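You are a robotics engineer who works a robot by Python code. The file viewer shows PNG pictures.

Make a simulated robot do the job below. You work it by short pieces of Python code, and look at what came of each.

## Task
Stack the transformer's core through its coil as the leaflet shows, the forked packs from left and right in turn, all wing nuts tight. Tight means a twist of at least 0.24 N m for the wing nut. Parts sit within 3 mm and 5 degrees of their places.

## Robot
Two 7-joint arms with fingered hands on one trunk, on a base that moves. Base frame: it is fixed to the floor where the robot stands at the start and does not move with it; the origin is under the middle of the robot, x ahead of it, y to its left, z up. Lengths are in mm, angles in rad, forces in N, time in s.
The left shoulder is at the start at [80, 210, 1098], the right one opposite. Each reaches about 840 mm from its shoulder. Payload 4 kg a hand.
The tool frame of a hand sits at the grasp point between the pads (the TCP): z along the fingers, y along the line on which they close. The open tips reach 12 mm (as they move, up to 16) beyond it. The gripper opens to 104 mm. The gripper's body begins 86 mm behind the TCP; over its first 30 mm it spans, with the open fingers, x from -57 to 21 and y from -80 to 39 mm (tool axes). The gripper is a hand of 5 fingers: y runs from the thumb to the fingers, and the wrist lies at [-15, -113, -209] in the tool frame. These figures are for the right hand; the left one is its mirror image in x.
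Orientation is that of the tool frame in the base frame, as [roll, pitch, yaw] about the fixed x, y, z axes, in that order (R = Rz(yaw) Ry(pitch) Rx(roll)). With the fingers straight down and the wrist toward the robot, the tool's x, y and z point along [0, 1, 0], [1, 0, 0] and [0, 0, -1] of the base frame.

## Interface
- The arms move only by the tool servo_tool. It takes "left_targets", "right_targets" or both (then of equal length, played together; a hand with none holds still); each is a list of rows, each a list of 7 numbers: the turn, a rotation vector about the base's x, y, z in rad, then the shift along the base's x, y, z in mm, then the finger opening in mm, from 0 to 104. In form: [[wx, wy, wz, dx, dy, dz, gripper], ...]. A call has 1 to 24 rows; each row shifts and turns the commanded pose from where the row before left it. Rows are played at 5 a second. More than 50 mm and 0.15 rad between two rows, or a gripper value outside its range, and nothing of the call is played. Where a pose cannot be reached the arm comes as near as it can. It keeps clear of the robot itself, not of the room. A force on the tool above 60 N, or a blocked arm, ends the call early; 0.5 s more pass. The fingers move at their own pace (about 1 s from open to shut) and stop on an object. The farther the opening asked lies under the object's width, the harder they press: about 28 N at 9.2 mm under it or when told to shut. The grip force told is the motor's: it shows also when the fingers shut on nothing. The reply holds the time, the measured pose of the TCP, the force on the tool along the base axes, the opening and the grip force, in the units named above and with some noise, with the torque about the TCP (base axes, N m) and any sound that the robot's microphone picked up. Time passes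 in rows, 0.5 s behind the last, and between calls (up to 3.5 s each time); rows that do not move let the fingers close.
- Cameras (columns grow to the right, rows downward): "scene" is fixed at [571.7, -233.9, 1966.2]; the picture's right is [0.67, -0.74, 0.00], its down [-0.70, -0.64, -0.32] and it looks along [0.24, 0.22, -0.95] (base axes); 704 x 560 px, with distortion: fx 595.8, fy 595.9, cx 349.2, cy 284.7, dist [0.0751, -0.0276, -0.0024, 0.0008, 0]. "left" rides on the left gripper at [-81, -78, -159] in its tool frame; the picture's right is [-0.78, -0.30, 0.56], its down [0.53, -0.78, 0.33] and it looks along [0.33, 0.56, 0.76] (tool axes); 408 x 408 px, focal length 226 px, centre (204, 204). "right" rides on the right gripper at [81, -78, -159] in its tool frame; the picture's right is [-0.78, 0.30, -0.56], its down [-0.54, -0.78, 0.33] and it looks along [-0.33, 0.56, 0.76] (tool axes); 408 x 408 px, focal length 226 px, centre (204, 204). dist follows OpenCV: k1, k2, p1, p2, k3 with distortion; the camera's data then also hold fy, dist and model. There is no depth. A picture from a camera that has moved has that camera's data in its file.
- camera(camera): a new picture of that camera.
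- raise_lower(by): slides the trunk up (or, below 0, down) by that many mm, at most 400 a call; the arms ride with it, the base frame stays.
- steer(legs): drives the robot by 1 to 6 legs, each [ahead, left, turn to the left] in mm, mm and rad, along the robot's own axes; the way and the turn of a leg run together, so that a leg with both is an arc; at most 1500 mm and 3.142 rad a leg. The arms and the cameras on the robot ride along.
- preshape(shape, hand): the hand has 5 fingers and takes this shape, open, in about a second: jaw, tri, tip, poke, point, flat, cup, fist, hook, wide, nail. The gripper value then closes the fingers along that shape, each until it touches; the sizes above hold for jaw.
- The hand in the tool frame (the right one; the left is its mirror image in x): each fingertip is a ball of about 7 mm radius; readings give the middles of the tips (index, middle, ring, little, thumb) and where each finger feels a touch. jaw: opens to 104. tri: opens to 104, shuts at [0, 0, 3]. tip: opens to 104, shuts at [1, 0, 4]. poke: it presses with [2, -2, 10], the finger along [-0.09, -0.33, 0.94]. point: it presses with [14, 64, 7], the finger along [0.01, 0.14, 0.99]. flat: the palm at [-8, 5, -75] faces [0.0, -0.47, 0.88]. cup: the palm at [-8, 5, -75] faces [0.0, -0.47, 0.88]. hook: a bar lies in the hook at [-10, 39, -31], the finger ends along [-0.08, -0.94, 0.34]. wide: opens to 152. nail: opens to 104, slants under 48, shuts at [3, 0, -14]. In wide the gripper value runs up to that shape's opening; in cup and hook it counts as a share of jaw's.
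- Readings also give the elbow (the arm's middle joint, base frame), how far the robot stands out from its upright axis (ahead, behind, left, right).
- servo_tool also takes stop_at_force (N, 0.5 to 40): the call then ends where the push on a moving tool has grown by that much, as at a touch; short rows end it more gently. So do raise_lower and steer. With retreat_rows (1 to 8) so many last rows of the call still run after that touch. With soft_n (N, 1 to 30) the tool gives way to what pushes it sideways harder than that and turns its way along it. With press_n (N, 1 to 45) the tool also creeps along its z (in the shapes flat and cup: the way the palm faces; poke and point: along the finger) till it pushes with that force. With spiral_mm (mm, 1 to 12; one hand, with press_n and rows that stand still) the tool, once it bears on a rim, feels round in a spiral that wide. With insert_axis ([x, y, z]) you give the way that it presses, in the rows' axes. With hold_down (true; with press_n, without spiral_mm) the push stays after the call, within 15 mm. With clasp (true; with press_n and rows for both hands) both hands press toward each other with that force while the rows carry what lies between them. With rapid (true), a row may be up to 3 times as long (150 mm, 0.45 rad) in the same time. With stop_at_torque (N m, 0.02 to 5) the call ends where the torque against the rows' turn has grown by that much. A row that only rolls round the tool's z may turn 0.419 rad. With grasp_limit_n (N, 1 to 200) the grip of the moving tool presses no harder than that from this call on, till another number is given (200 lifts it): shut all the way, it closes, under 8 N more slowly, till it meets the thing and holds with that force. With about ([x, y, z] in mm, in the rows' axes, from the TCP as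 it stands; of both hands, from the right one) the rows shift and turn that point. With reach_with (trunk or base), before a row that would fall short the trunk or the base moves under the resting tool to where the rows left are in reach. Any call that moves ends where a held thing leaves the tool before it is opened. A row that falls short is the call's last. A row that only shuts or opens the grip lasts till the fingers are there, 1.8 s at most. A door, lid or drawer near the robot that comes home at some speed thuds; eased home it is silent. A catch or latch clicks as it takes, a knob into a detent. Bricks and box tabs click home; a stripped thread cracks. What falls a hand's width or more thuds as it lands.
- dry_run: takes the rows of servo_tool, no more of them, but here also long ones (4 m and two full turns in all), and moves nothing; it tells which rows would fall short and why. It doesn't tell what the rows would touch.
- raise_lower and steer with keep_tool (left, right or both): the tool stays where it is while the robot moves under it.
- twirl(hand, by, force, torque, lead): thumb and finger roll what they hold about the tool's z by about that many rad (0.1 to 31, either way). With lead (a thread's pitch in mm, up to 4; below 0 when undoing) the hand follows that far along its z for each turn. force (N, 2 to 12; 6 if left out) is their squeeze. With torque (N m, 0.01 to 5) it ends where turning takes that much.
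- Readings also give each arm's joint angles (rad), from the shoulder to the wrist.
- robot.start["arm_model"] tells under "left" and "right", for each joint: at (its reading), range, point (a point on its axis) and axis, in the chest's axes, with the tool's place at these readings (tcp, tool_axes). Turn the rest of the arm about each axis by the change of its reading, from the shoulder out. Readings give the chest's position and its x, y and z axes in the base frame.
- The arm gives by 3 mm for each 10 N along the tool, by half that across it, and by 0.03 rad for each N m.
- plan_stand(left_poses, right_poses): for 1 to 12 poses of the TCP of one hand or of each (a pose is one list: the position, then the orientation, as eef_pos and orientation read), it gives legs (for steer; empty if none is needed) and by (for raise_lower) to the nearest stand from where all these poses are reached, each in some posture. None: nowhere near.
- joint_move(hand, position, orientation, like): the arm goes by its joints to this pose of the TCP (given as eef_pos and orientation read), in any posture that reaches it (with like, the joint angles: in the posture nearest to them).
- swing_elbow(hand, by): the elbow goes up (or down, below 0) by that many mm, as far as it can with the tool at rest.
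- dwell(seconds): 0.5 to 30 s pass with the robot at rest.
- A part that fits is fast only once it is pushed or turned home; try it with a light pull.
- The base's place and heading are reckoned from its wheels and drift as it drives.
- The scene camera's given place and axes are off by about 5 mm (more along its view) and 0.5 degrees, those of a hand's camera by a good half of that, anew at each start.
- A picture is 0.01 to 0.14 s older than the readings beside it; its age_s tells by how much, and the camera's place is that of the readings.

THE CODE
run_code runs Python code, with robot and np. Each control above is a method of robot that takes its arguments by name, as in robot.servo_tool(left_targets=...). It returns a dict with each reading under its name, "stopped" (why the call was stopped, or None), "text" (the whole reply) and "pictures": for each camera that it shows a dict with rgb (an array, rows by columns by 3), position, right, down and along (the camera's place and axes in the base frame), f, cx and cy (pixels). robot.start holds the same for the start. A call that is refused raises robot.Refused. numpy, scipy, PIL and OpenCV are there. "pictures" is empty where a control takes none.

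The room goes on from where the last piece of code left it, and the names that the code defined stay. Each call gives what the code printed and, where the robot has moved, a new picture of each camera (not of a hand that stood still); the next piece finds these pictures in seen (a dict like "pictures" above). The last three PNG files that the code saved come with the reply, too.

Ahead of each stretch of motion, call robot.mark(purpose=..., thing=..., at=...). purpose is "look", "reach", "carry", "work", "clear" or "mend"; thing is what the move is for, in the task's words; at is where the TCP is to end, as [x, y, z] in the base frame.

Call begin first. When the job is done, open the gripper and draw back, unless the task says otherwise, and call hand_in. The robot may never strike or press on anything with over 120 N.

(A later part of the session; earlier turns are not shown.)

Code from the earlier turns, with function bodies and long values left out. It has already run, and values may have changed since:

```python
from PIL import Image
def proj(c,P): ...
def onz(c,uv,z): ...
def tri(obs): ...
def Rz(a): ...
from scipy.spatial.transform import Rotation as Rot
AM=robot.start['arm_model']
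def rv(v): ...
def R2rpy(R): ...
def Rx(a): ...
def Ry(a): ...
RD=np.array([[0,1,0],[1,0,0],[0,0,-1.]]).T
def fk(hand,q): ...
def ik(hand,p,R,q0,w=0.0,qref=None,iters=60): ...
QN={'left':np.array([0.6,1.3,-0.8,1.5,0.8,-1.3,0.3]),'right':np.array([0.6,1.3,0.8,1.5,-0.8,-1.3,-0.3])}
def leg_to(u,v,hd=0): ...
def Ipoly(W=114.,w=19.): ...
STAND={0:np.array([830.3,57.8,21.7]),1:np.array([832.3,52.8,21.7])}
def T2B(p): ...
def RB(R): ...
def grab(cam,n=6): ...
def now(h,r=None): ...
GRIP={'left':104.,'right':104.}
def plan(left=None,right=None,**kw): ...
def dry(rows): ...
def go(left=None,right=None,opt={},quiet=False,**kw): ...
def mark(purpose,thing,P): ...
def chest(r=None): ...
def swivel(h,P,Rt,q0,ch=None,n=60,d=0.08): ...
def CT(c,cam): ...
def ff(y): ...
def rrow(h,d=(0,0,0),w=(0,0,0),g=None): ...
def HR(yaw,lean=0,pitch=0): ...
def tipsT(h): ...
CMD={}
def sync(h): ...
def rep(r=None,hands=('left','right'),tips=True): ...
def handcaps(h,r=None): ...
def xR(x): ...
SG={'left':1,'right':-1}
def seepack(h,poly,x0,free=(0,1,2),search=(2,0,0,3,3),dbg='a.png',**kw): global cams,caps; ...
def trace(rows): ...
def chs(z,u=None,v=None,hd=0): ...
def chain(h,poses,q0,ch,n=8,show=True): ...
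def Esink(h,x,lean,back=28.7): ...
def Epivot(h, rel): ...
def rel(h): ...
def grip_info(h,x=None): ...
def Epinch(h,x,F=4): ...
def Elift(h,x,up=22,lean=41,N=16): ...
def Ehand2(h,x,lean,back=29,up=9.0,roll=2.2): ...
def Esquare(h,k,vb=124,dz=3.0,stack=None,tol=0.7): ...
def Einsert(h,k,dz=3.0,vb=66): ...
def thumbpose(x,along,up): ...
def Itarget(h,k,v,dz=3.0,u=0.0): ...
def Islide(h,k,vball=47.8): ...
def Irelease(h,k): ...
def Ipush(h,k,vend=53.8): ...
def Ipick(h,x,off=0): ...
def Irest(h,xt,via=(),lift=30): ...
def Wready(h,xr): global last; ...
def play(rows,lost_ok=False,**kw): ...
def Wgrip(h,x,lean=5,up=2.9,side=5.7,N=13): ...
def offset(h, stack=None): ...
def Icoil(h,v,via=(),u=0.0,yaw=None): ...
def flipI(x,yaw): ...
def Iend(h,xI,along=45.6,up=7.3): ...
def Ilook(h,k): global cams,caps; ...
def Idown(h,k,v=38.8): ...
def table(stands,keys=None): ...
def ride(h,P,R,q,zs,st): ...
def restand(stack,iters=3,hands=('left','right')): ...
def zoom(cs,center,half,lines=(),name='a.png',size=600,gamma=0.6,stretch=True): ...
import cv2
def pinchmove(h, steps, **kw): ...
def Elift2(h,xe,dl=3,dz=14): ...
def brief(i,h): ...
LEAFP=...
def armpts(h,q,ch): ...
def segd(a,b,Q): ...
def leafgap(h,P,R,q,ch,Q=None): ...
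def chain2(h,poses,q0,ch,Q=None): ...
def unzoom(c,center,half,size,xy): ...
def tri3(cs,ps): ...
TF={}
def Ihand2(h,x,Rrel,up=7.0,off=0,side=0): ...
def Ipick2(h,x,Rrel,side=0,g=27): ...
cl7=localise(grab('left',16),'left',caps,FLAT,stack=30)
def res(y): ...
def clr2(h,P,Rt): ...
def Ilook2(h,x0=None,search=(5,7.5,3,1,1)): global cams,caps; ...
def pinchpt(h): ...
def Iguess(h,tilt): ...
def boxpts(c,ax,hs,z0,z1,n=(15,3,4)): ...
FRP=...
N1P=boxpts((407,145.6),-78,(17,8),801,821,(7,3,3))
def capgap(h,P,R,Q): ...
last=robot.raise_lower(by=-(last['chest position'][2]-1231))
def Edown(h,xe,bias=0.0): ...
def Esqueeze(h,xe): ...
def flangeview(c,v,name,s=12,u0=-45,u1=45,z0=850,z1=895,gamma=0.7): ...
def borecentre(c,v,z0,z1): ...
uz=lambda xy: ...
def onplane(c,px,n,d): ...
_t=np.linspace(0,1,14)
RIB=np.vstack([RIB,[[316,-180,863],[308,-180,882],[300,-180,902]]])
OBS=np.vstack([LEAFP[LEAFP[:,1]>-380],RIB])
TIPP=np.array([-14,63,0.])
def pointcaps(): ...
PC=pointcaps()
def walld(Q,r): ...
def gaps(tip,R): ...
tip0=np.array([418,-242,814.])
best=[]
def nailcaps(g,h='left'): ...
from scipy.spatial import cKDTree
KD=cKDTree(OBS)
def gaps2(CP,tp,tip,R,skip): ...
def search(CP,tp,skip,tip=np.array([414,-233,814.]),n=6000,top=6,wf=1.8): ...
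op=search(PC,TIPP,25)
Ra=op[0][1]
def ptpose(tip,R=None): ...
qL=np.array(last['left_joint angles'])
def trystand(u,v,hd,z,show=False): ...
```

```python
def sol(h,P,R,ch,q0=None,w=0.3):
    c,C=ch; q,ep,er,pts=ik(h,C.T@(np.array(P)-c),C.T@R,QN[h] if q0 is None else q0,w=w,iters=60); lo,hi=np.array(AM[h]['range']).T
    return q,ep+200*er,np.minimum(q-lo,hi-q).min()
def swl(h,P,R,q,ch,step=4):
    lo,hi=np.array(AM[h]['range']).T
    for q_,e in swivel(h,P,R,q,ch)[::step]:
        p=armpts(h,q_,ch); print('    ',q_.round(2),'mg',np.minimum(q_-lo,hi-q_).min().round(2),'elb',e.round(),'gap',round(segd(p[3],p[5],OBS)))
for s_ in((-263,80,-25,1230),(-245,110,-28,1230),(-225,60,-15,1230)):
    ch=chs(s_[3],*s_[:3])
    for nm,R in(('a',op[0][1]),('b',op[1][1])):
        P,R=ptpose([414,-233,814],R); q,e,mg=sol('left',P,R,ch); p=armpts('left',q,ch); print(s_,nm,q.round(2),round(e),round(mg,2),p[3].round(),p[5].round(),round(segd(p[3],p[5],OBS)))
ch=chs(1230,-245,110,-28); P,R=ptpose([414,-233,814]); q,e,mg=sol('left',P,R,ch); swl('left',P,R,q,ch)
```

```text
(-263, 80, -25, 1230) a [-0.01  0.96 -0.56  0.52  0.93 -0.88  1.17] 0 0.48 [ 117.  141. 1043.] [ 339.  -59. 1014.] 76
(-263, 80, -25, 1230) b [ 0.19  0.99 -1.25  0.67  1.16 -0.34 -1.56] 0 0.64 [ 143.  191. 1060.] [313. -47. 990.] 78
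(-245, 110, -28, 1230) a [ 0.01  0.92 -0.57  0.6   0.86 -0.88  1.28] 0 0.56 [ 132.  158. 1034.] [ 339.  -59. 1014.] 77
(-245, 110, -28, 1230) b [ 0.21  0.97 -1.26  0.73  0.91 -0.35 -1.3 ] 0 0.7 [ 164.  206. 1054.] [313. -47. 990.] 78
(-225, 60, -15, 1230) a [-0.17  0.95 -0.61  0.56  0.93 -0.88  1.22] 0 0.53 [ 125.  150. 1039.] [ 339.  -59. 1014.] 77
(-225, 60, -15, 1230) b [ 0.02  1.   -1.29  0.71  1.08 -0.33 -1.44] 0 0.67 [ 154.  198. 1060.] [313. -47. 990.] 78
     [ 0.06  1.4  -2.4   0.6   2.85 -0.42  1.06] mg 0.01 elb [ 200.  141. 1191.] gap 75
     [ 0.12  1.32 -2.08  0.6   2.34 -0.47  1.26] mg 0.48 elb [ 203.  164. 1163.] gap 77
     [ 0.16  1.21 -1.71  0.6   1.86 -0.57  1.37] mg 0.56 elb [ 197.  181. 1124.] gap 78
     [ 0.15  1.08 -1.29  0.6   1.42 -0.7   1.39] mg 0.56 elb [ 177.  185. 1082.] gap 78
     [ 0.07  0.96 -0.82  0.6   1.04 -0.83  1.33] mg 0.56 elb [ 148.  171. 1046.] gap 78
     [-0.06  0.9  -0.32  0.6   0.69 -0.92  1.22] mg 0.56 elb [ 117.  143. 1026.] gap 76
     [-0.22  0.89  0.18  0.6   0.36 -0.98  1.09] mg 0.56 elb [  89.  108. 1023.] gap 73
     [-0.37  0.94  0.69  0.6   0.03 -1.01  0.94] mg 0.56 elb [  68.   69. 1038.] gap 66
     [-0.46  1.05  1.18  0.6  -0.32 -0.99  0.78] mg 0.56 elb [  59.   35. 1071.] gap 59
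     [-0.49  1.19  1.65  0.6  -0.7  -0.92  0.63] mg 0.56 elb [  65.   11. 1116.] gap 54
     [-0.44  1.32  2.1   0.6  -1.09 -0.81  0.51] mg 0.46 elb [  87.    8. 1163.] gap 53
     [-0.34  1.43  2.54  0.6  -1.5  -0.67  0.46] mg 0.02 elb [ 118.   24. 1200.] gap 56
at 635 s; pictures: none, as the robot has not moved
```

```python
SB=(-256,85,-25)
c0,C0=chest(); chB=chs(c0[2],*SB)
def pre(P,R,ch): return c0+C0@ch[1].T@(np.array(P,float)-ch[0]),C0@ch[1].T@R
Rmid=HR(-8,-35,22); PL,RL=pre([315,105,905],Rmid,chB); print(PL)
Pr,Rr_=CMD['right']
Wl=[(np.array([40,230,905.]),HR(0,-35,5),40),(PL,RL,40)]; Wr=[(Pr+[0,-25,8],Rr_,40),(np.array([-10,-175,890.]),HR(0,36),40)]
rows=plan(left=Wl,right=Wr,vmax=34,rnd=25); dry(rows)
mark('reach','straight pack behind the leaflet',[414,-233,830])
play(rows,lost_ok=True)
last=robot.preshape(shape='point',hand='left'); GRIP['left']=104; rep(hands=['left']); print(last['left_fingertips'],last['left_gripper_width'])
```

```text
[180.50759575 365.21303209 905.02297452]
11 rows; dry: every row is in reach
left fingertips at the last pose, as now bent (base frame): [[895.0, 481.0, 911.0], [862.0, 496.0, 941.0], [851.0, 510.0, 938.0], [844.0, 522.0, 937.0], [847.0, 459.0, 929.0]]
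right fingertips at the last pose, as now bent (base frame): [[920.0, -105.0, 902.0], [901.0, -142.0, 925.0], [904.0, -161.0, 921.0], [908.0, -173.0, 919.0], [868.0, -127.0, 903.0]]
  track err left [ 0.9 -1.1  2.2] [ 0.27 -0.13 -0.13]
  track err right [-0.6  1.6 -0.4] [ 0.1  -0.12 -0.09]
left T [181.4 364.1 907.2] rpy [-36.8  17.7   3.9] F [-0.3 -0.6  0.1] M [ 0.02 -0.01  0.  ] w 40.9 gf 0.1 q [ 0.56  0.52 -0.14  1.44  0.7  -1.69  0.13] elb [-138.  389.  960.]
    tips [-1.1, 28.0, -13.6] [-0.6, -28.2, -15.5] mean F 
right T [ -10.6 -173.4  889.6] rpy [36.1 -0.1 -0.1] F [ 0.5 -0.9 -0.2] M [ 0.02 -0.01 -0.02] w 41.2 gf 0.2 q [ 0.46 -0.07  0.56  1.96  0.96 -1.85 -0.48] elb [-275.  -76.  930.]
    tips [0.5, 27.4, -14.7] [1.8, -28.7, -14.8] mean F 
  t 640.0 chest z 1230.7 []
left T [181.2 364.1 907.3] rpy [-36.8  17.7   3.9] F [-0.2 -0.2 -0.3] M [ 0.03  0.01 -0.01] w 0.0 gf 0.0 q [ 0.56  0.52 -0.14  1.44  0.7  -1.69  0.13] elb [-138.  389.  960.]
    tips [-13.7, 65.2, -0.8] [-19.9, 34.2, -27.9] mean F 
  t 641.6 chest z 1230.7 []
[[-13.7, 65.2, -0.8], [9.8, -8.5, -52.3], [24.3, -10.4, -59.4], [37.5, -10.3, -61.1], [-19.9, 34.2, -27.9]] 0.0
at 642 s; pictures: scene, right, left
```

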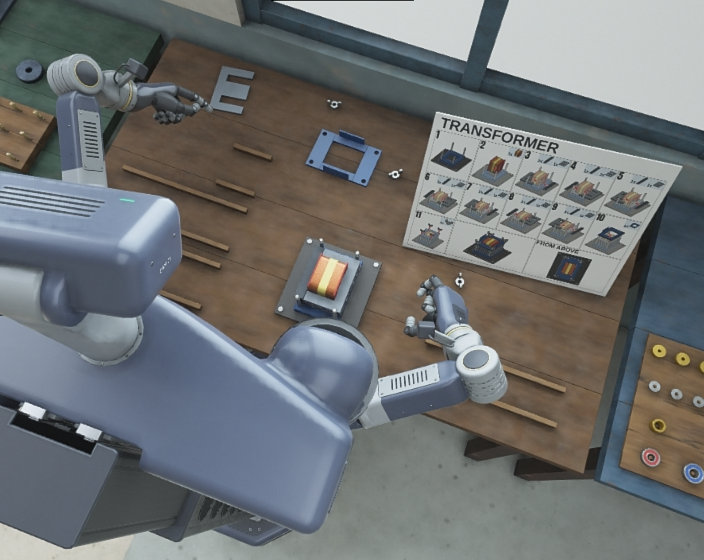

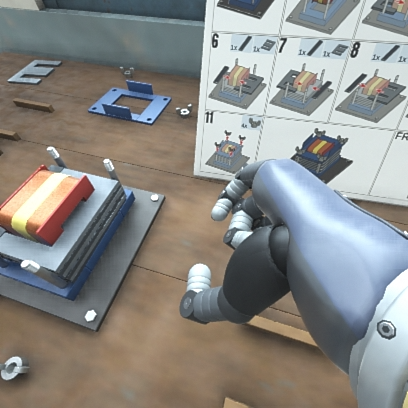

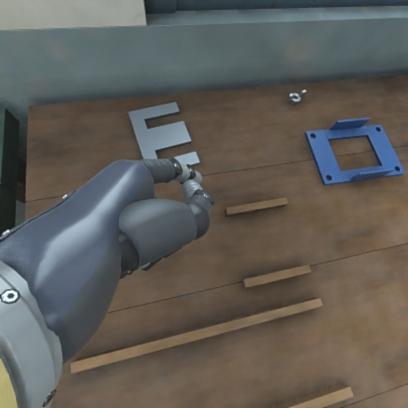

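```python
leg=leg_to(*SB); print(leg)
last=robot.steer(legs=[leg]); print(last['stopped'],last['robot x, y, heading'])
STAND[3]=STAND[2].copy(); cur=3; rep(); print(chest())
```

```text
[76.0051374163233, -3.3995395352362237, -0.4435958653158129]
None [569.7, 46.3, -0.055]
left T [316.6 104.9 907.3] rpy [-36.8  17.9 -21.1] F [ 0.3  0.5 -0.6] M [0.04 0.   0.  ] w 96.1 gf 0.1 q [ 0.56  0.53 -0.14  1.44  0.7  -1.69  0.13] elb [ 39. 264. 957.]
    tips [-14.2, 62.0, -0.5] [-17.6, 31.0, -27.4] mean F 
right T [ -85.5 -302.1  889.7] rpy [ 36.2  -0.  -25.1] F [ 0.4 -0.1 -0.1] M [-0.02 -0.02  0.  ] w 41.2 gf 0.0 q [ 0.46 -0.07  0.55  1.96  0.96 -1.85 -0.48] elb [-286. -100.  932.]
    tips [0.5, 27.4, -14.7] [1.8, -28.7, -14.8] mean F 
  t 643.7 chest z 1230.4 []
(array([-252.59786555,   84.41639076, 1230.4       ]), array([[ 0.90766219,  0.41963446,  0.00206668],
       [-0.41963446,  0.90766219, -0.00102899],
       [-0.0023    ,  0.0001    ,  1.        ]]))
at 644 s; pictures: scene, right, left
```

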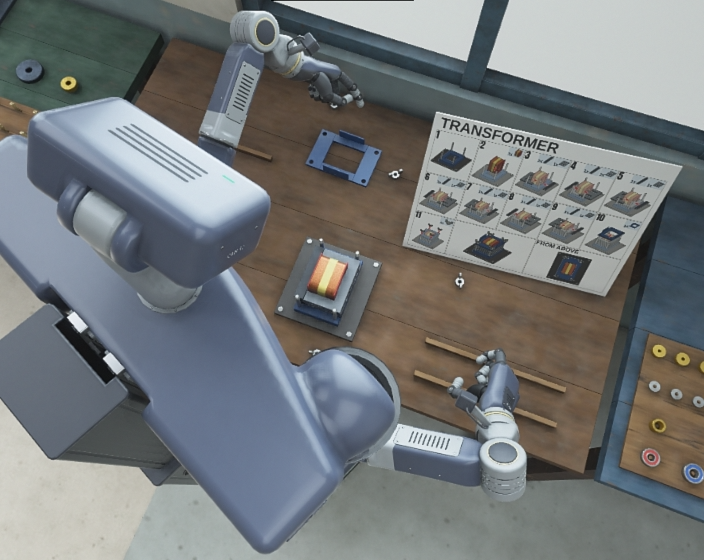

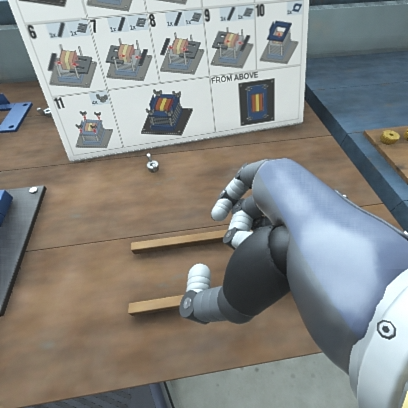

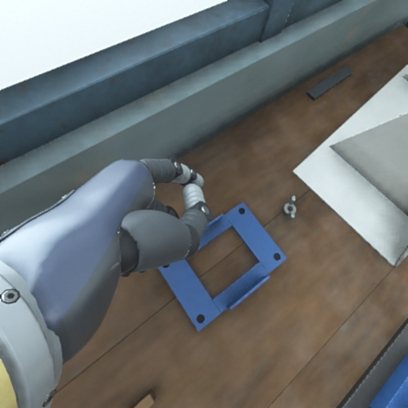

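```python
sync('left'); sync('right')
g=grab('left',12); c=CT(g,'left')
def darkblob(c,P,rad):
    p=proj(c,np.array(P,float)); im=np.asarray(c['rgb'],float).sum(2)
    for it in range(4):
        Y,X=np.mgrid[int(p[1]-rad-1):int(p[1]+rad+3),int(p[0]-rad-1):int(p[0]+rad+3)]; m=np.hypot(X-p[0],Y-p[1])<rad; b=np.asarray(c['rgb'],float)[Y,X]; b=b[...,2]-0.6*b[...,0]
        w=np.clip(np.percentile(b[m],80)*0.75-b,0,None)*m; p=np.array([(w*X).sum(),(w*Y).sum()])/w.sum()
    return p
for k in('hFR','hNR','hNL'):
    P=TF[k].copy(); P[2]=807.2; p=darkblob(c,P,7); print(k,P.round(1),onz(c,p,807.2).round(1))
zoom([c],[380,-150,805],230,size=1000,name='a.png',gamma=0.7,lines=[([TF['hFR'],TF['hNR'],TF['cFR'],TF['cNR'],[334,-94,803],[331,-181,803],[426,-224,807],[410,-224,807],TF['n2']],(255,0,255))])
x7=seepack('left',Ipoly(),np.array([418,-281,0,801.2,0,0.]),search=(6,0,0,8,8),free=(0,1,2),dbg='b.png')
```

```text
hFR [328.4  15.9 807.2] [329.7  14.4 807.2]
hNR [252.8  18.2 807.2] [253.9  18.4 807.2]
hNL [256.2 141.7 807.2] [257.2 142.2 807.2]
fit [ 422.54 -278.67    1.95  801.2     0.      0.  ] n [72] rms 0.16 sd [0.2 0.5 0.4]
  diff [4.5 2.3 2.  0.  0.  0. ]
at 644 s; pictures: a.png, b.png
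```

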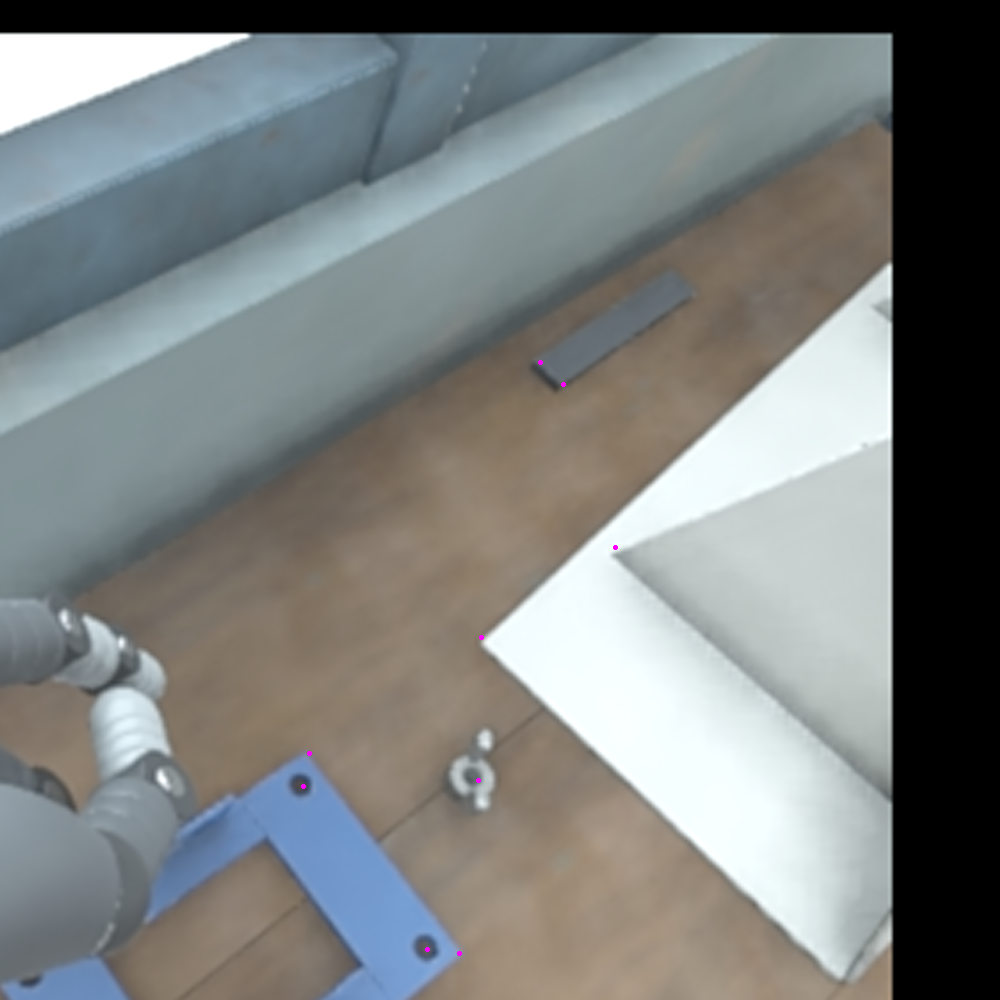

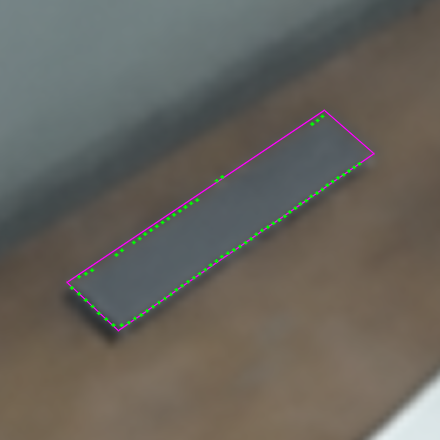

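```python
uc=lambda xy:unzoom(c,[380,-150,805],230,1000,xy)
def uzline(pa,pb):
    A=[];b=[]
    for cc,px in((c,uc(pa)),(cl7,uz(pb))):
        o=cc['position']; d=onz(cc,px,0)-o; n=np.array([d[2],-d[0]]); A.append(n); b.append(n@o[[0,2]])
    return np.linalg.solve(A,b).round(1)
print('wall top front',uzline((400,228),(330,322)),uzline((100,381),(80,372)),'frame bottom',uzline((200,258),(400,283)),'frame top front',uzline((200,145),(400,177)))
print('mullion',tri([(c,uc((365,183))),(cl7,uz((160,325)))]),tri([(c,uc((447,148))),(cl7,uz((243,310)))]))
print('rib hyp',[onplane(c,uc(p),[0,1,0],-181).round() for p in((615,552),(750,495),(890,438))])
TIPP=np.array([-14,63,-0.5]); PC=pointcaps()
m=lambda *p:np.array(p,float)
PC=np.vstack([PC]+[np.r_[a+(b-a)*t,ra+(rb-ra)*t][None] for a,ra,b,rb in((m(-5,-30,-85),20,m(-22,8,-45),14),(m(-22,8,-45),14,m(-24,14,-30),11),(m(-24,14,-30),11,m(-19,33,-28),8)) for t in np.linspace(0,1,5)])
from PIL import ImageDraw
P,R=now('left'); Q=PC[:,:3]@R.T+P; im=Image.fromarray(cv2.resize(np.asarray(c['rgb']).astype(np.uint8),None,fx=2.2,fy=2.2,interpolation=cv2.INTER_CUBIC)); d=ImageDraw.Draw(im)
for q,r in zip(Q,PC[:,3]):
    z=(q-c['position'])@c['along']
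    if z>70: p=proj(c,q)*2.2+.6; rr=r*226/z*2.2; d.ellipse([p[0]-rr,p[1]-rr,p[0]+rr,p[1]+rr],outline=(255,0,255))
im.save('a.png')
S=CT(grab('scene',8),'scene'); zoom([S],P+R@[0,-20,-80],190,lines=[(Q,(255,0,255))],size=900,name='b.png',gamma=0.8,stretch=False)
```

```text
wall top front [459.1 899.8] [459.4 899.4] frame bottom [483.3 900.1] frame top front [486.2 936.2]
mullion (array([ 481.76435839, -111.64835343,  901.01478594]), [array([ 0.9, -1. ]), array([-0.4,  0.6])]) (array([ 478.9117504 , -149.88607861,  902.06561438]), [array([ 0.5, -0.6]), array([-0.2,  0.4])])
rib hyp [array([ 330., -181.,  801.]), array([ 312., -181.,  864.]), array([ 298., -181.,  909.])]
at 644 s; pictures: a.png, b.png
```

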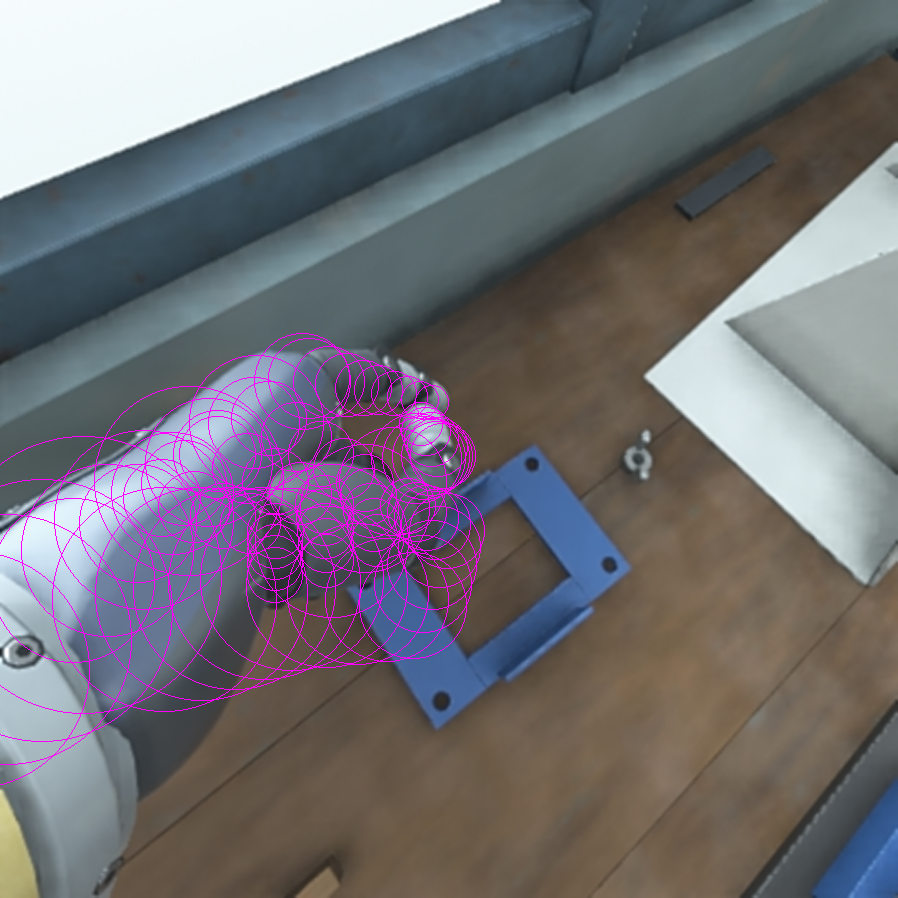

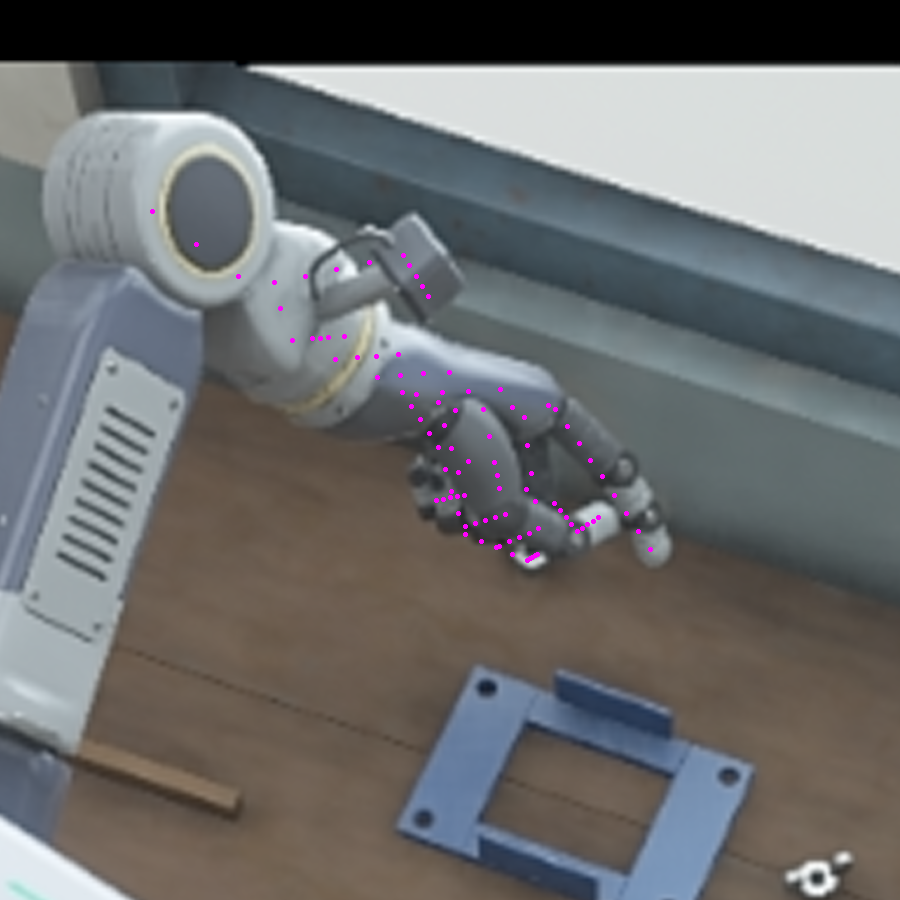

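```python
rep()
def walld(Q,r): return np.minimum(np.hypot(np.maximum(458-Q[:,0],0),np.maximum(Q[:,2]-901,0)),478-Q[:,0])-r
from scipy.optimize import minimize
h='left'; tipA=np.array([419.5,-234,814.])
f=lambda R:(lambda g:min(g[0]*1.2,g[1],g[2]*1.5))(gaps2(PC,TIPP,tipA,R,25))
s=minimize(lambda w:-f(rv(w)@Ra)+8*np.linalg.norm(w),np.zeros(3),method='Nelder-Mead',options=dict(initial_simplex=np.vstack([np.zeros(3),0.08*np.eye(3)]))); Ra2=rv(s.x)@Ra
print(np.degrees(Rot.from_matrix(Ra2@RD.T).as_euler('xyz')).round(1),np.round(gaps2(PC,TIPP,tipA,Ra2,25)),np.round(gaps2(PC,TIPP,tipA,Ra,25)))
Wl=[(*ptpose([398,-20,872],rv(0.25*Rot.from_matrix(now(h)[1]@Ra2.T).as_rotvec())@Ra2),104),(*ptpose([414,-140,850],Ra2),104),(*ptpose(tipA+[0,6,22],Ra2),104)]
rows=plan(left=Wl,vmax=26,rnd=25); dry(rows)
OB2=np.vstack([FRP,N1P,boxpts((289,-41),-43,(17,8),801,821,(7,3,3))]); KD2=cKDTree(OB2)
def report(tr):
    for P,R in tr:
        tp=P+R@TIPP; Q=PC[:,:3]@R.T+P; print(tp.round(),np.round(gaps2(PC,TIPP,tp,R,25)),round(float((KD2.query(Q)[0]-PC[:,3]).min())))
report(trace(rows)[h][::2]); print('drag'); report([ptpose(tipA+(np.array([382,28,814])-tipA)*t,Ra2) for t in np.linspace(0,1,8)])
q=chain2(h,[now(h)]+[w[:2] for w in Wl]+[ptpose(tipA-[0,0,3],Ra2),ptpose([382,28,814],Ra2)],last[h+'_joint angles'],chest(),OBS)
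```

```text
left T [316.6 104.9 907.3] rpy [-36.8  17.9 -21.1] F [ 0.3  0.5 -0.6] M [0.04 0.   0.  ] w 96.1 gf 0.1 q [ 0.56  0.53 -0.14  1.44  0.7  -1.69  0.13] elb [ 39. 264. 957.]
    tips [-14.2, 62.0, -0.5] [-17.6, 31.0, -27.4] mean F 
right T [ -85.5 -302.1  889.7] rpy [ 36.2  -0.  -25.1] F [ 0.4 -0.1 -0.1] M [-0.02 -0.02  0.  ] w 41.2 gf 0.0 q [ 0.46 -0.07  0.55  1.96  0.96 -1.85 -0.48] elb [-286. -100.  932.]
    tips [0.5, 27.4, -14.7] [1.8, -28.7, -14.8] mean F 
  t 643.7 chest z 1230.4 []
[-51.6  45.7  10.3] [25. 31. 20.] [23. 34. 18.]
16 rows; dry: every row is in reach
left fingertips at the last pose, as now bent (base frame): [[1310.0, -3.0, 837.0], [1247.0, 28.0, 898.0], [1234.0, 37.0, 894.0], [1223.0, 43.0, 890.0], [1293.0, 9.0, 874.0]]
[374.  65. 895.] [ 66. 206.  95.] 67
[385.  34. 887.] [ 62. 180.  87.] 63
[394.  -1. 877.] [ 52. 153.  79.] 55
[401. -43. 868.] [ 44. 124.  71.] 54
[407. -89. 859.] [ 38. 106.  64.] 63
[ 413. -134.  851.] [32. 81. 57.] 67
[ 417. -182.  843.] [28. 53. 50.] 81
[ 419. -220.  837.] [26. 27. 44.] 100
drag
[ 420. -234.  814.] [25. 31. 20.] 96
[ 414. -197.  814.] [31. 40. 20.] 71
[ 409. -159.  814.] [36. 52. 20.] 53
[ 403. -122.  814.] [42. 75. 20.] 36
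[398. -84. 814.] [ 47. 106.  20.] 24
[393. -47. 814.] [ 52. 135.  20.] 4
[387.  -9. 814.] [ 58. 157.  20.] -2
[382.  28. 814.] [ 63. 183.  20.] -7
[317. 105. 907.] [ 0.58  0.53 -0.14  1.44  0.71 -1.7   0.12] err 0 mg 0.3 elb [ 41. 258. 960.] wr [ 311.  255. 1093.] leaf (352, 218)
[341. -13. 902.] [ 0.3   0.56 -0.1   1.31  0.64 -1.51  0.88] err 0 mg 0.5 elb [ 49. 220. 964.] wr [ 323.  154. 1071.] leaf (254, 155)
[ 361. -141.  887.] [ 0.05  0.71 -0.12  1.01  0.58 -1.24  1.24] err 0 mg 0.77 elb [ 76. 170. 988.] wr [ 335.   31. 1051.] leaf (136, 76)
[ 367. -229.  873.] [-0.12  0.9  -0.13  0.65  0.58 -1.02  1.29] err 0 mg 0.62 elb [  99.  121. 1026.] wr [ 341.  -57. 1037.] leaf (69, 24)
[ 367. -235.  848.] [-0.14  0.92 -0.12  0.54  0.6  -0.94  1.24] err 0 mg 0.5 elb [ 100.  116. 1030.] wr [ 341.  -63. 1012.] leaf (73, 32)
[329.  27. 851.] [ 0.36  0.42 -0.03  1.31  0.65 -1.46  0.92] err 0 mg 0.55 elb [ 12. 230. 947.] wr [ 303.  198. 1015.] leaf (299, 199)
at 644 s; pictures: scene
```

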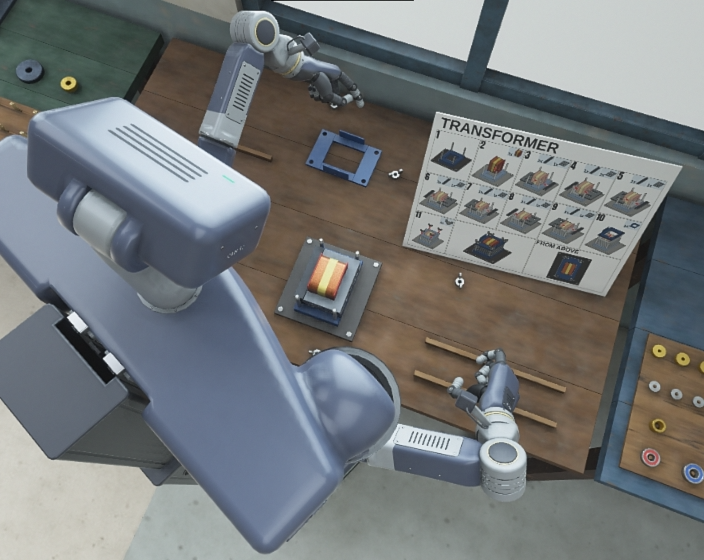

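```python
mark('reach','straight pack behind the leaflet',ptpose(tipA,Ra2)[0])
go(left=[Wl[0],(*ptpose([414,-140,845],Ra2),104)],vmax=28,rnd=25)
c=CT(grab(h,8),h); x7=seepack(h,Ipoly(),x7,search=(3,0,0,4,4),free=(0,1,2),dbg='b.png'); print(tipsT(h).round(1))
q=np.array(last[h+'_joint angles']); q=chain2(h,[now(h),ptpose([420,-231,825],Ra2),ptpose([420,-231,811],Ra2)],q,chest(),OBS)
S=CT(grab('scene',8),'scene'); zoom([S],[330,-60,950],220,size=900,name='a.png',gamma=0.8,stretch=False)
```

```text
track err left [-1.6  0.2 -0.2] [ 0.23 -0.17  0.08]
left T [ 359.6 -140.9  882. ] rpy [-51.4  45.4  10.5] F [-0.3  0.2  0.3] M [ 0.01  0.02 -0.05] w 96.1 gf 0.1 q [ 0.02  0.71 -0.1   0.98  0.56 -1.22  1.24] elb [ 70. 172. 990.]
    tips [-14.2, 62.0, -0.5] [-17.6, 31.0, -27.4] mean F 
  t 646.8 chest z 1230.4 []
fit [ 420.77 -280.81    1.82  801.2     0.      0.  ] n [59] rms 0.11 sd [0.2 0.3 0.3]
  diff [-1.8 -2.1 -0.1  0.   0.   0. ]
[[ 411.9 -139.8  845.8]
 [ 364.8  -88.3  905.7]
 [ 356.   -75.6  901.9]
 [ 348.1  -66.3  898.3]
 [ 400.7 -122.7  881.6]]
[ 360. -141.  882.] [ 0.03  0.7  -0.1   1.01  0.56 -1.23  1.23] err 0 mg 0.77 elb [ 73. 168. 986.] wr [ 333.   30. 1046.] leaf (136, 73)
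[ 367. -232.  862.] [-0.13  0.91 -0.11  0.6   0.57 -0.99  1.26] err 0 mg 0.56 elb [  99.  117. 1028.] wr [ 341.  -60. 1026.] leaf (71, 27)
[ 367. -232.  848.] [-0.14  0.91 -0.1   0.55  0.59 -0.95  1.23] err 0 mg 0.51 elb [  98.  116. 1028.] wr [ 341.  -60. 1012.] leaf (75, 34)
at 647 s; pictures: scene, left, b.png, a.png
```

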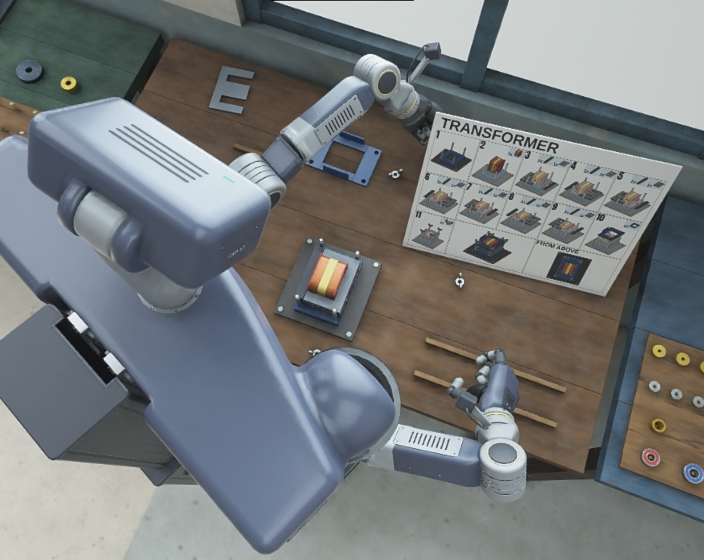

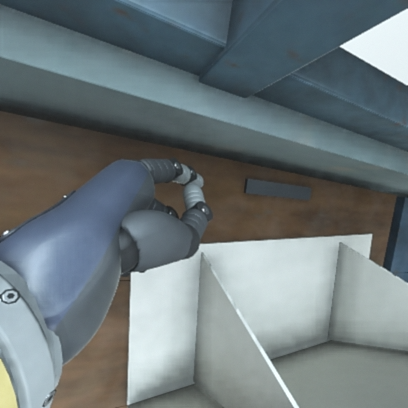

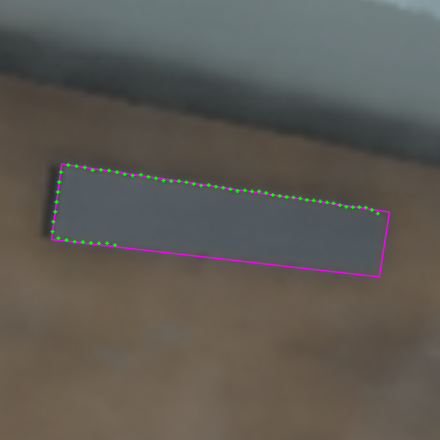

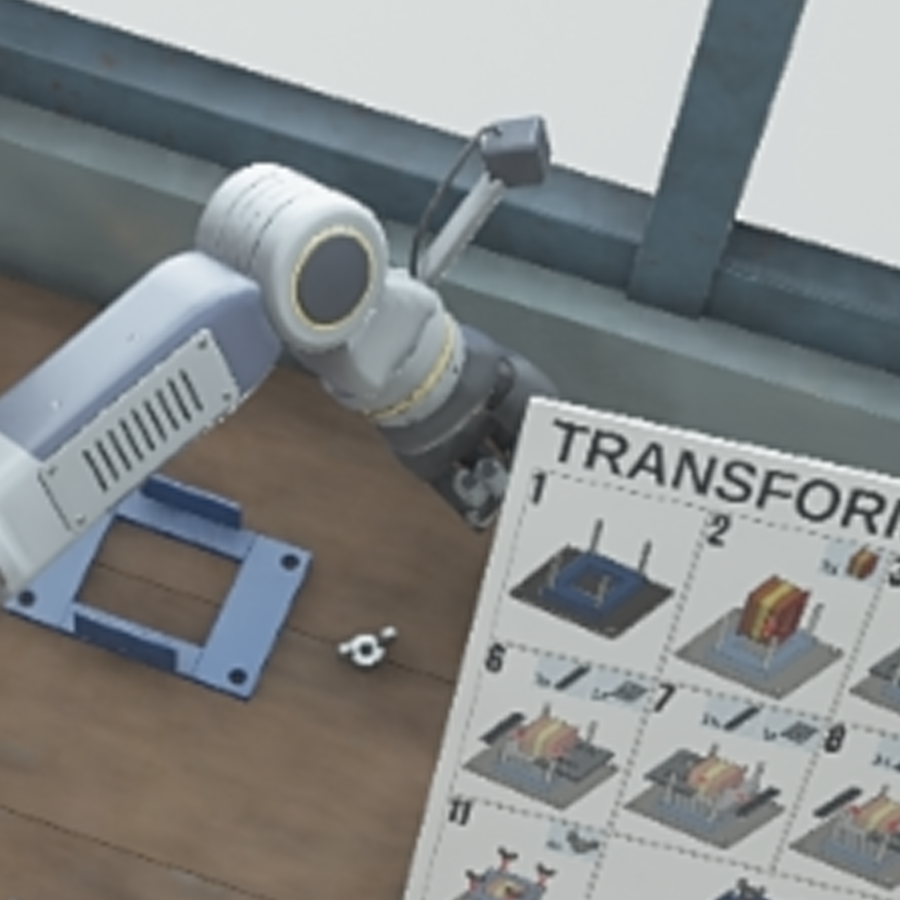

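```python
TIPP=np.array(last[h+'_fingertips'][0]); tgt=xR(x7)@[0,47,0]+x7[[0,1,3]]; print(tgt)
off=(CMD[h][0]-now(h)[0])*0.5
go(left=[(ptpose([tgt[0],tgt[1]+25,830],Ra2)[0]+off,Ra2,104),(ptpose([tgt[0]+0.5,tgt[1],821],Ra2)[0]+off,Ra2,104)],vmax=10,rnd=10,opt=dict(stop_at_force=3))
assert not last['stopped'],last['stopped']
x7=seepack(h,Ipoly(),x7,search=(2,0,0,3,3),free=(0,1,2),dbg='b.png'); t=xR(x7).T@(tipsT(h)[0]-x7[[0,1,3]]); print(t.round(1))
```

```text
[ 419.2746241  -233.83364272  801.2       ]
  track err left [-1.8 -1.2  1.1] [ 0.2  -0.37  0.14]
left T [ 366.4 -236.   858.5] rpy [-51.5  45.3  10.5] F [-0.4  0.6 -0.3] M [ 0.02  0.01 -0.03] w 96.1 gf 0.0 q [-0.16  0.94 -0.1   0.52  0.56 -0.94  1.25] elb [  99.  115. 1035.]
    tips [-14.2, 62.0, -0.5] [-17.6, 31.0, -27.4] mean F 
  t 651.4 chest z 1231.2 []
fit [ 421.03 -282.86    2.05  801.2     0.      0.  ] n [70] rms 0.12 sd [0.1 0.7 0.3]
  diff [ 0.3 -2.   0.2  0.   0.   0. ]
[-0.5 48.  21.3]
at 651 s; pictures: scene, left, b.png
```

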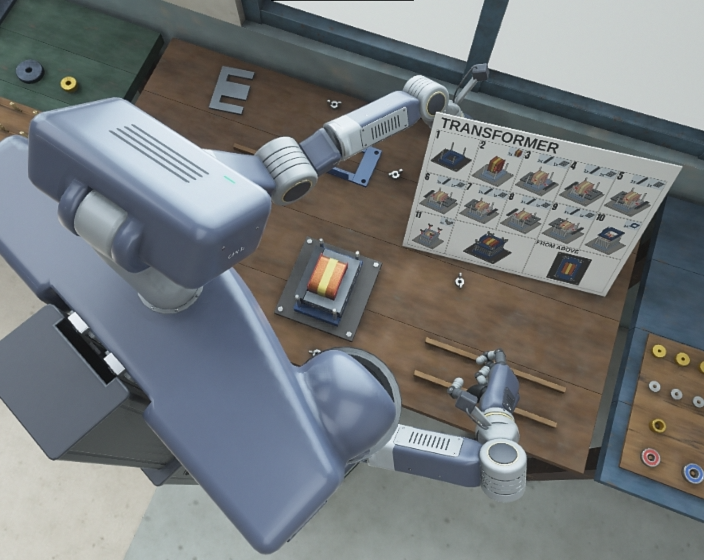

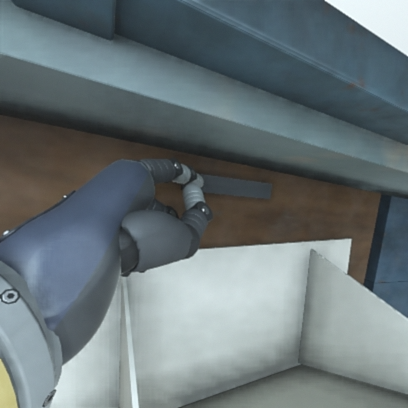

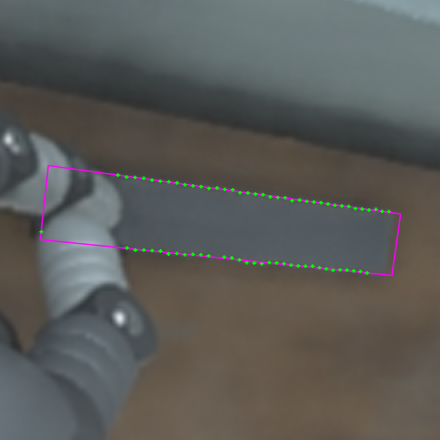

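```python
play({h:[rrow(h,(0.2,-0.4,-1.4))]*10},stop_at_force=2.0,quiet=True); print(last['stopped'])
play({h:[rrow(h)]*3},press_n=3.5,insert_axis=[0,0,-1]); P,R=now(h)
print('tip',(xR(x7).T@(tipsT(h)[0]-x7[[0,1,3]])).round(1),'touch',[None if t is None else (P+R@np.array(t)).round(1) for t in last.get(h+'_touch') or []])
TIPP=np.array(last[h+'_fingertips'][0]); t0=tipsT(h)[0]
Rend=HR(0,-30,25)
def dragposes(t0,t1,Rend,n=9,f0=0.25):
    w=Rot.from_matrix(Rend@R.T).as_rotvec(); return [ptpose(t0+(np.array(t1)-t0)*t,rv(w*np.clip((t-f0)/(1-f0),0,1))@R) for t in np.linspace(0,1,n)]
DP=dragposes(t0,[381,28,t0[2]],Rend); report(DP); q=chain2(h,DP[::2],last[h+'_joint angles'],chest(),OBS)
```

```text
stopped in row 8 (left hand): the force on the tool changed by as much as was asked; the commanded pose now lies on the row's line, as far along as the tool got
left T [ 370.1 -237.3  850.9] rpy [-51.6  45.2  10.3] F [-1.3 -0.9  2.9] M [-0.01 -0.11 -0.03] w 96.1 gf 0.0 q [-0.16  0.95 -0.09  0.47  0.57 -0.9   1.22] elb [ 102.  114. 1039.]
    tips [-14.3, 61.3, 0.3] [-17.6, 31.0, -27.4] mean F [-0.32 -0.54  2.72]
  t 654.4 chest z 1231.2 ['left_touch: [[-11.2, 68.7, 5.9], -, -, -, -]']
tip [ 2.5 45.7 14. ] touch [array([ 423.4, -239.3,  805.7]), None, None, None, None]
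[ 422. -237.  815.] [22. 31. 20.] 99
[ 417. -204.  815.] [27. 39. 20.] 77
[ 412. -171.  815.] [33. 50. 20.] 58
[ 407. -138.  815.] [36. 64. 19.] 47
[ 401. -105.  815.] [39. 90. 19.] 41
[396. -71. 815.] [43. 97. 19.] 25
[391. -38. 815.] [ 48. 109.  20.] 12
[386.  -5. 815.] [ 53. 128.  20.] 8
[381.  28. 815.] [ 58. 152.  22.] 6
[ 370. -237.  851.] [-0.15  0.94 -0.09  0.51  0.57 -0.93  1.22] err 0 mg 0.47 elb [ 101.  111. 1035.] wr [ 343.  -66. 1015.] leaf (70, 31)
[ 360. -171.  851.] [-0.04  0.74 -0.09  0.85  0.57 -1.09  1.21] err 0 mg 0.81 elb [ 75. 154. 993.] wr [ 333.    0. 1015.] leaf (117, 51)
[346. -97. 844.] [ 0.11  0.62 -0.13  1.05  0.56 -1.24  0.92] err 0 mg 0.77 elb [ 58. 189. 973.] wr [ 327.   63. 1019.] leaf (170, 93)
[334. -22. 837.] [ 0.26  0.53 -0.15  1.2   0.56 -1.35  0.6 ] err 0 mg 0.66 elb [ 41. 217. 961.] wr [ 320.  125. 1024.] leaf (227, 111)
[326.  53. 831.] [ 0.42  0.47 -0.17  1.3   0.55 -1.44  0.25] err 0 mg 0.56 elb [ 25. 239. 953.] wr [ 311.  185. 1029.] leaf (286, 154)
at 654 s; pictures: scene, left
```

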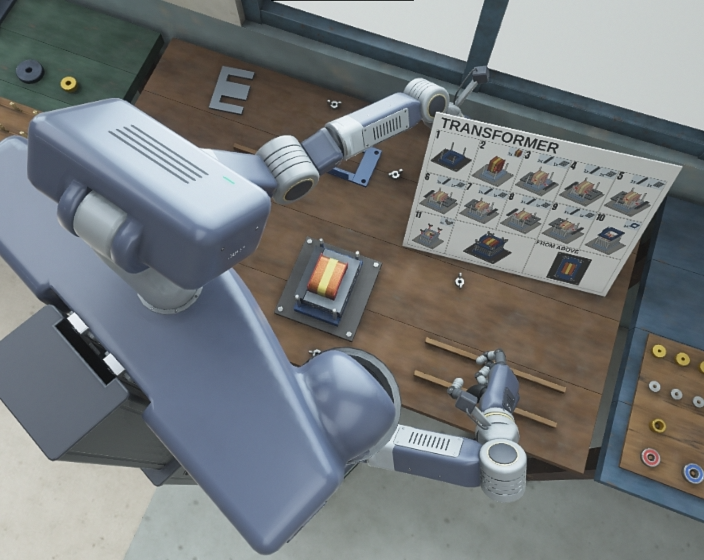

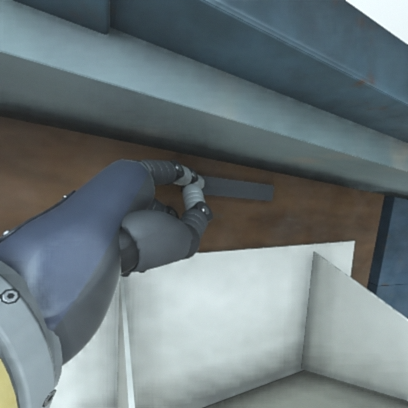

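```python
for Rend in (HR(0,-22,32),HR(0,-15,25),HR(-10,-25,35)):
    DP=dragposes(t0,[381,20,t0[2]],Rend); print([ (round(float((KD2.query(PC[:,:3]@R_.T+P_)[0]-PC[:,3]).min())),round(gaps2(PC,TIPP,P_+R_@TIPP,R_,25)[0])) for P_,R_ in DP[3:]])
mark('work','straight pack (draw it out from behind the leaflet)',ptpose([381,20,t0[2]],HR(0,-22,32))[0])
P0,R0=CMD[h]
go(left=[(P0+[-10,60,0],R0,104)],vmax=7,opt=dict(press_n=3.5,insert_axis=[0,0,-1]))
x0=x7.copy(); x0[:2]+=[-7,60]; x0[2]+=4
x7b=seepack(h,Ipoly(),x0,search=(5,0,0,5,10),free=(0,1,2),dbg='b.png'); P,R=now(h)
print('tip',(xR(x7b).T@(tipsT(h)[0]-x7b[[0,1,3]])).round(1))
```

```text
[(50, 33), (46, 35), (34, 37), (25, 40), (20, 44), (16, 48)]
[(50, 34), (46, 37), (36, 41), (26, 46), (19, 52), (14, 58)]
[(51, 31), (48, 31), (36, 31), (30, 32), (25, 34), (20, 29)]
left T [ 359.3 -177.2  843.7] rpy [-51.9  45.1  10. ] F [-1.1 -1.1  4.6] M [-0.03 -0.18 -0.04] w 96.1 gf 0.1 q [-0.06  0.76 -0.08  0.78  0.56 -1.04  1.2 ] elb [ 75. 154. 996.]
    tips [-13.7, 60.2, 1.1] [-17.6, 31.0, -27.4] mean F 
  t 657.1 chest z 1230.8 ['left_touch: [[-11.0, 66.9, 5.6], -, -, -, -]']
fit [ 419.37 -217.99    1.94  801.2     0.      0.  ] n [38] rms 0.19 sd [0.3 0.5 0.7]
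  diff [ 5.3  4.9 -4.1  0.   0.   0. ]
tip [-8.2 40.5  7. ]
at 657 s; pictures: scene, left, b.png
```

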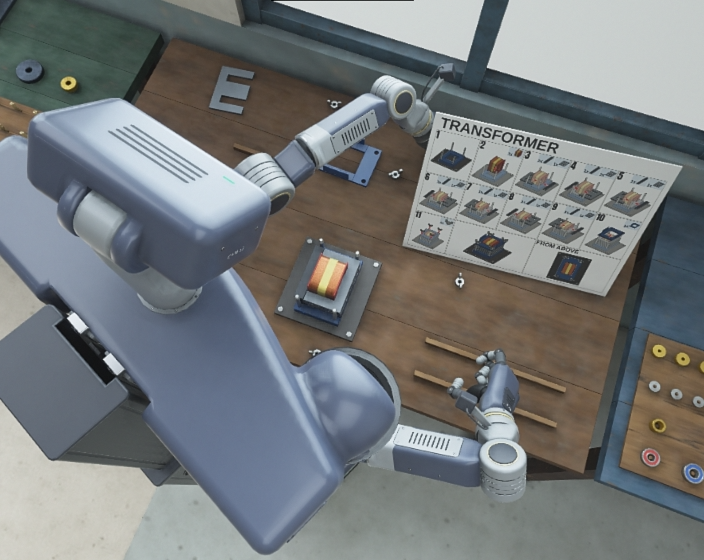

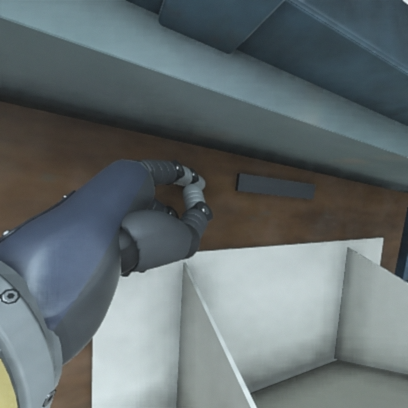

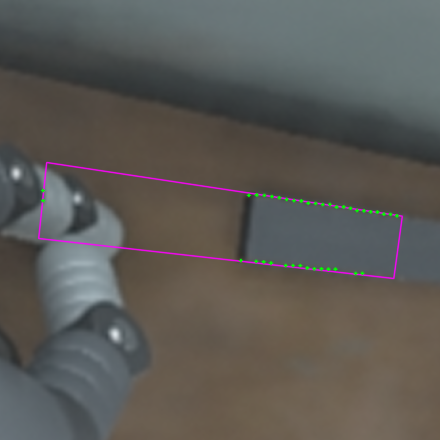

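```python
x7=seepack(h,Ipoly(),x7,search=(3,0,0,4,8),free=(0,1,2),dbg='b.png')
def pointcaps():
    m=lambda *p:np.array(p,float); T=m(-14.2,62,-0.5)
    segs_=[(T,7.2,m(-14,56,-38),9),(m(-14,56,-38),9,m(-12,36,-75),12),
      (m(10,35,-72),12,m(13,25,-30),11),(m(13,25,-30),11,m(11,0,-34),9),(m(28,30,-78),12,m(28,22,-38),11),(m(28,22,-38),11,m(26,-2,-44),9),(m(46,22,-85),12,m(41,16,-48),10),(m(41,16,-48),10,m(38,-3,-54),9),
      (m(0,-35,-110),20,m(-5,-30,-85),20),(m(-5,-30,-85),20,m(-18,-3,-55),15),(m(-18,-3,-55),15,m(-21,12,-38),11),(m(-21,12,-38),11,m(-17.6,31,-27.4),8)]
    segs_+=[(m(x0,30,-78),14,m(x1,-55,-140),24) for x0,x1 in((-12,0),(10,10),(28,20),(46,32))]
    segs_+=[(m(15,-55,-140),36,m(15,-113,-209),48),(m(-81,-78,-159),24,m(-90,-92,-178),24),(m(-90,-92,-178),10,m(0,-80,-170),10)]
    return np.array([np.r_[a+(b-a)*t,ra+(rb-ra)*t] for a,ra,b,rb in segs_ for t in np.linspace(0,1,5)])
PC=pointcaps(); TIPP=np.array([-14.2,62,-0.5])
nailout=lambda R:(lambda d:4*abs(d[0])+7.4*d[1]+5.6*d[2])(-R[2])
tipB=np.array([418.,-236,814]); wv=np.array([15,-113,-209])-TIPP
for lim in(5.7,4.8):
    f=lambda R:(lambda g:min(g[0]*1.2,g[1],g[2]*1.8))(gaps2(PC,TIPP,tipB,R,25))-12*max(0,nailout(R)-lim)
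    Rs=Rot.random(40000,random_state=2).as_matrix(); W_=Rs@wv+tipB; Rs=Rs[(W_[:,2]>880)&(W_[:,0]<425)&(W_[:,1]>-190)&np.array([nailout(R_)<lim+0.7 for R_ in Rs])]
    sc=np.array([f(R_) for R_ in Rs]); out=[]
    for i in np.argsort(-sc)[:16]:
        s=minimize(lambda w:-f(rv(w)@Rs[i]),np.zeros(3),method='Nelder-Mead',options=dict(xatol=.004,fatol=.05,initial_simplex=np.vstack([np.zeros(3),0.1*np.eye(3)]))); R_=rv(s.x)@Rs[i]
        if all(np.linalg.norm(Rot.from_matrix(R_@o[1].T).as_rotvec())>0.25 for o in out): out.append((-s.fun,R_))
    out.sort(key=lambda o:-o[0]); print('lim',lim)
    for v,R_ in out[:5]:
        P_=tipB-R_@TIPP; q,e,mg=sol(h,P_,R_,chest(),q0=last[h+'_joint angles']); p=armpts(h,q,chest())
        print(round(v),np.degrees(Rot.from_matrix(R_@RD.T).as_euler('xyz')).round(),np.round(gaps2(PC,TIPP,tipB,R_,25)),'nail',round(nailout(R_),1),'wr',(R_@wv+tipB).round(),q.round(2),round(e),'fore',round(segd(p[3],p[5],OBS)),'turn',round(np.degrees(np.linalg.norm(Rot.from_matrix(R_@now(h)[1].T).as_rotvec()))))
    if lim==5.7: outA=out
```

```text
fit [ 421.47 -278.88    1.98  801.2     0.      0.  ] n [69] rms 0.13 sd [0.1 0.3 0.2]
  diff [ 0.4  4.  -0.1  0.   0.   0. ]
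lim 5.7
27 [ 40. -11. -86.] [23. 27. 15.] nail 5.3 wr [291. -39. 956.] [ 0.14  0.79 -0.9   0.74  0.62 -0.28 -0.82] 0 fore 83 turn 150
24 [  50.   -7. -101.] [21. 34. 14.] nail 5.7 wr [316. -20. 948.] [ 0.14  0.81 -0.82  0.64  1.47 -0.3  -1.98] 0 fore 115 turn 167
21 [ 26. -21. -77.] [18. 22. 12.] nail 3.7 wr [299. -24. 939.] [ 0.16  0.78 -0.91  0.69  1.08 -0.22 -0.99] 0 fore 105 turn 135
lim 4.8
25 [ 36. -15. -83.] [21. 25. 14.] nail 4.8 wr [293. -34. 950.] [ 0.15  0.78 -0.9   0.73  0.72 -0.25 -0.83] 0 fore 90 turn 145
at 657 s; pictures: b.png
```

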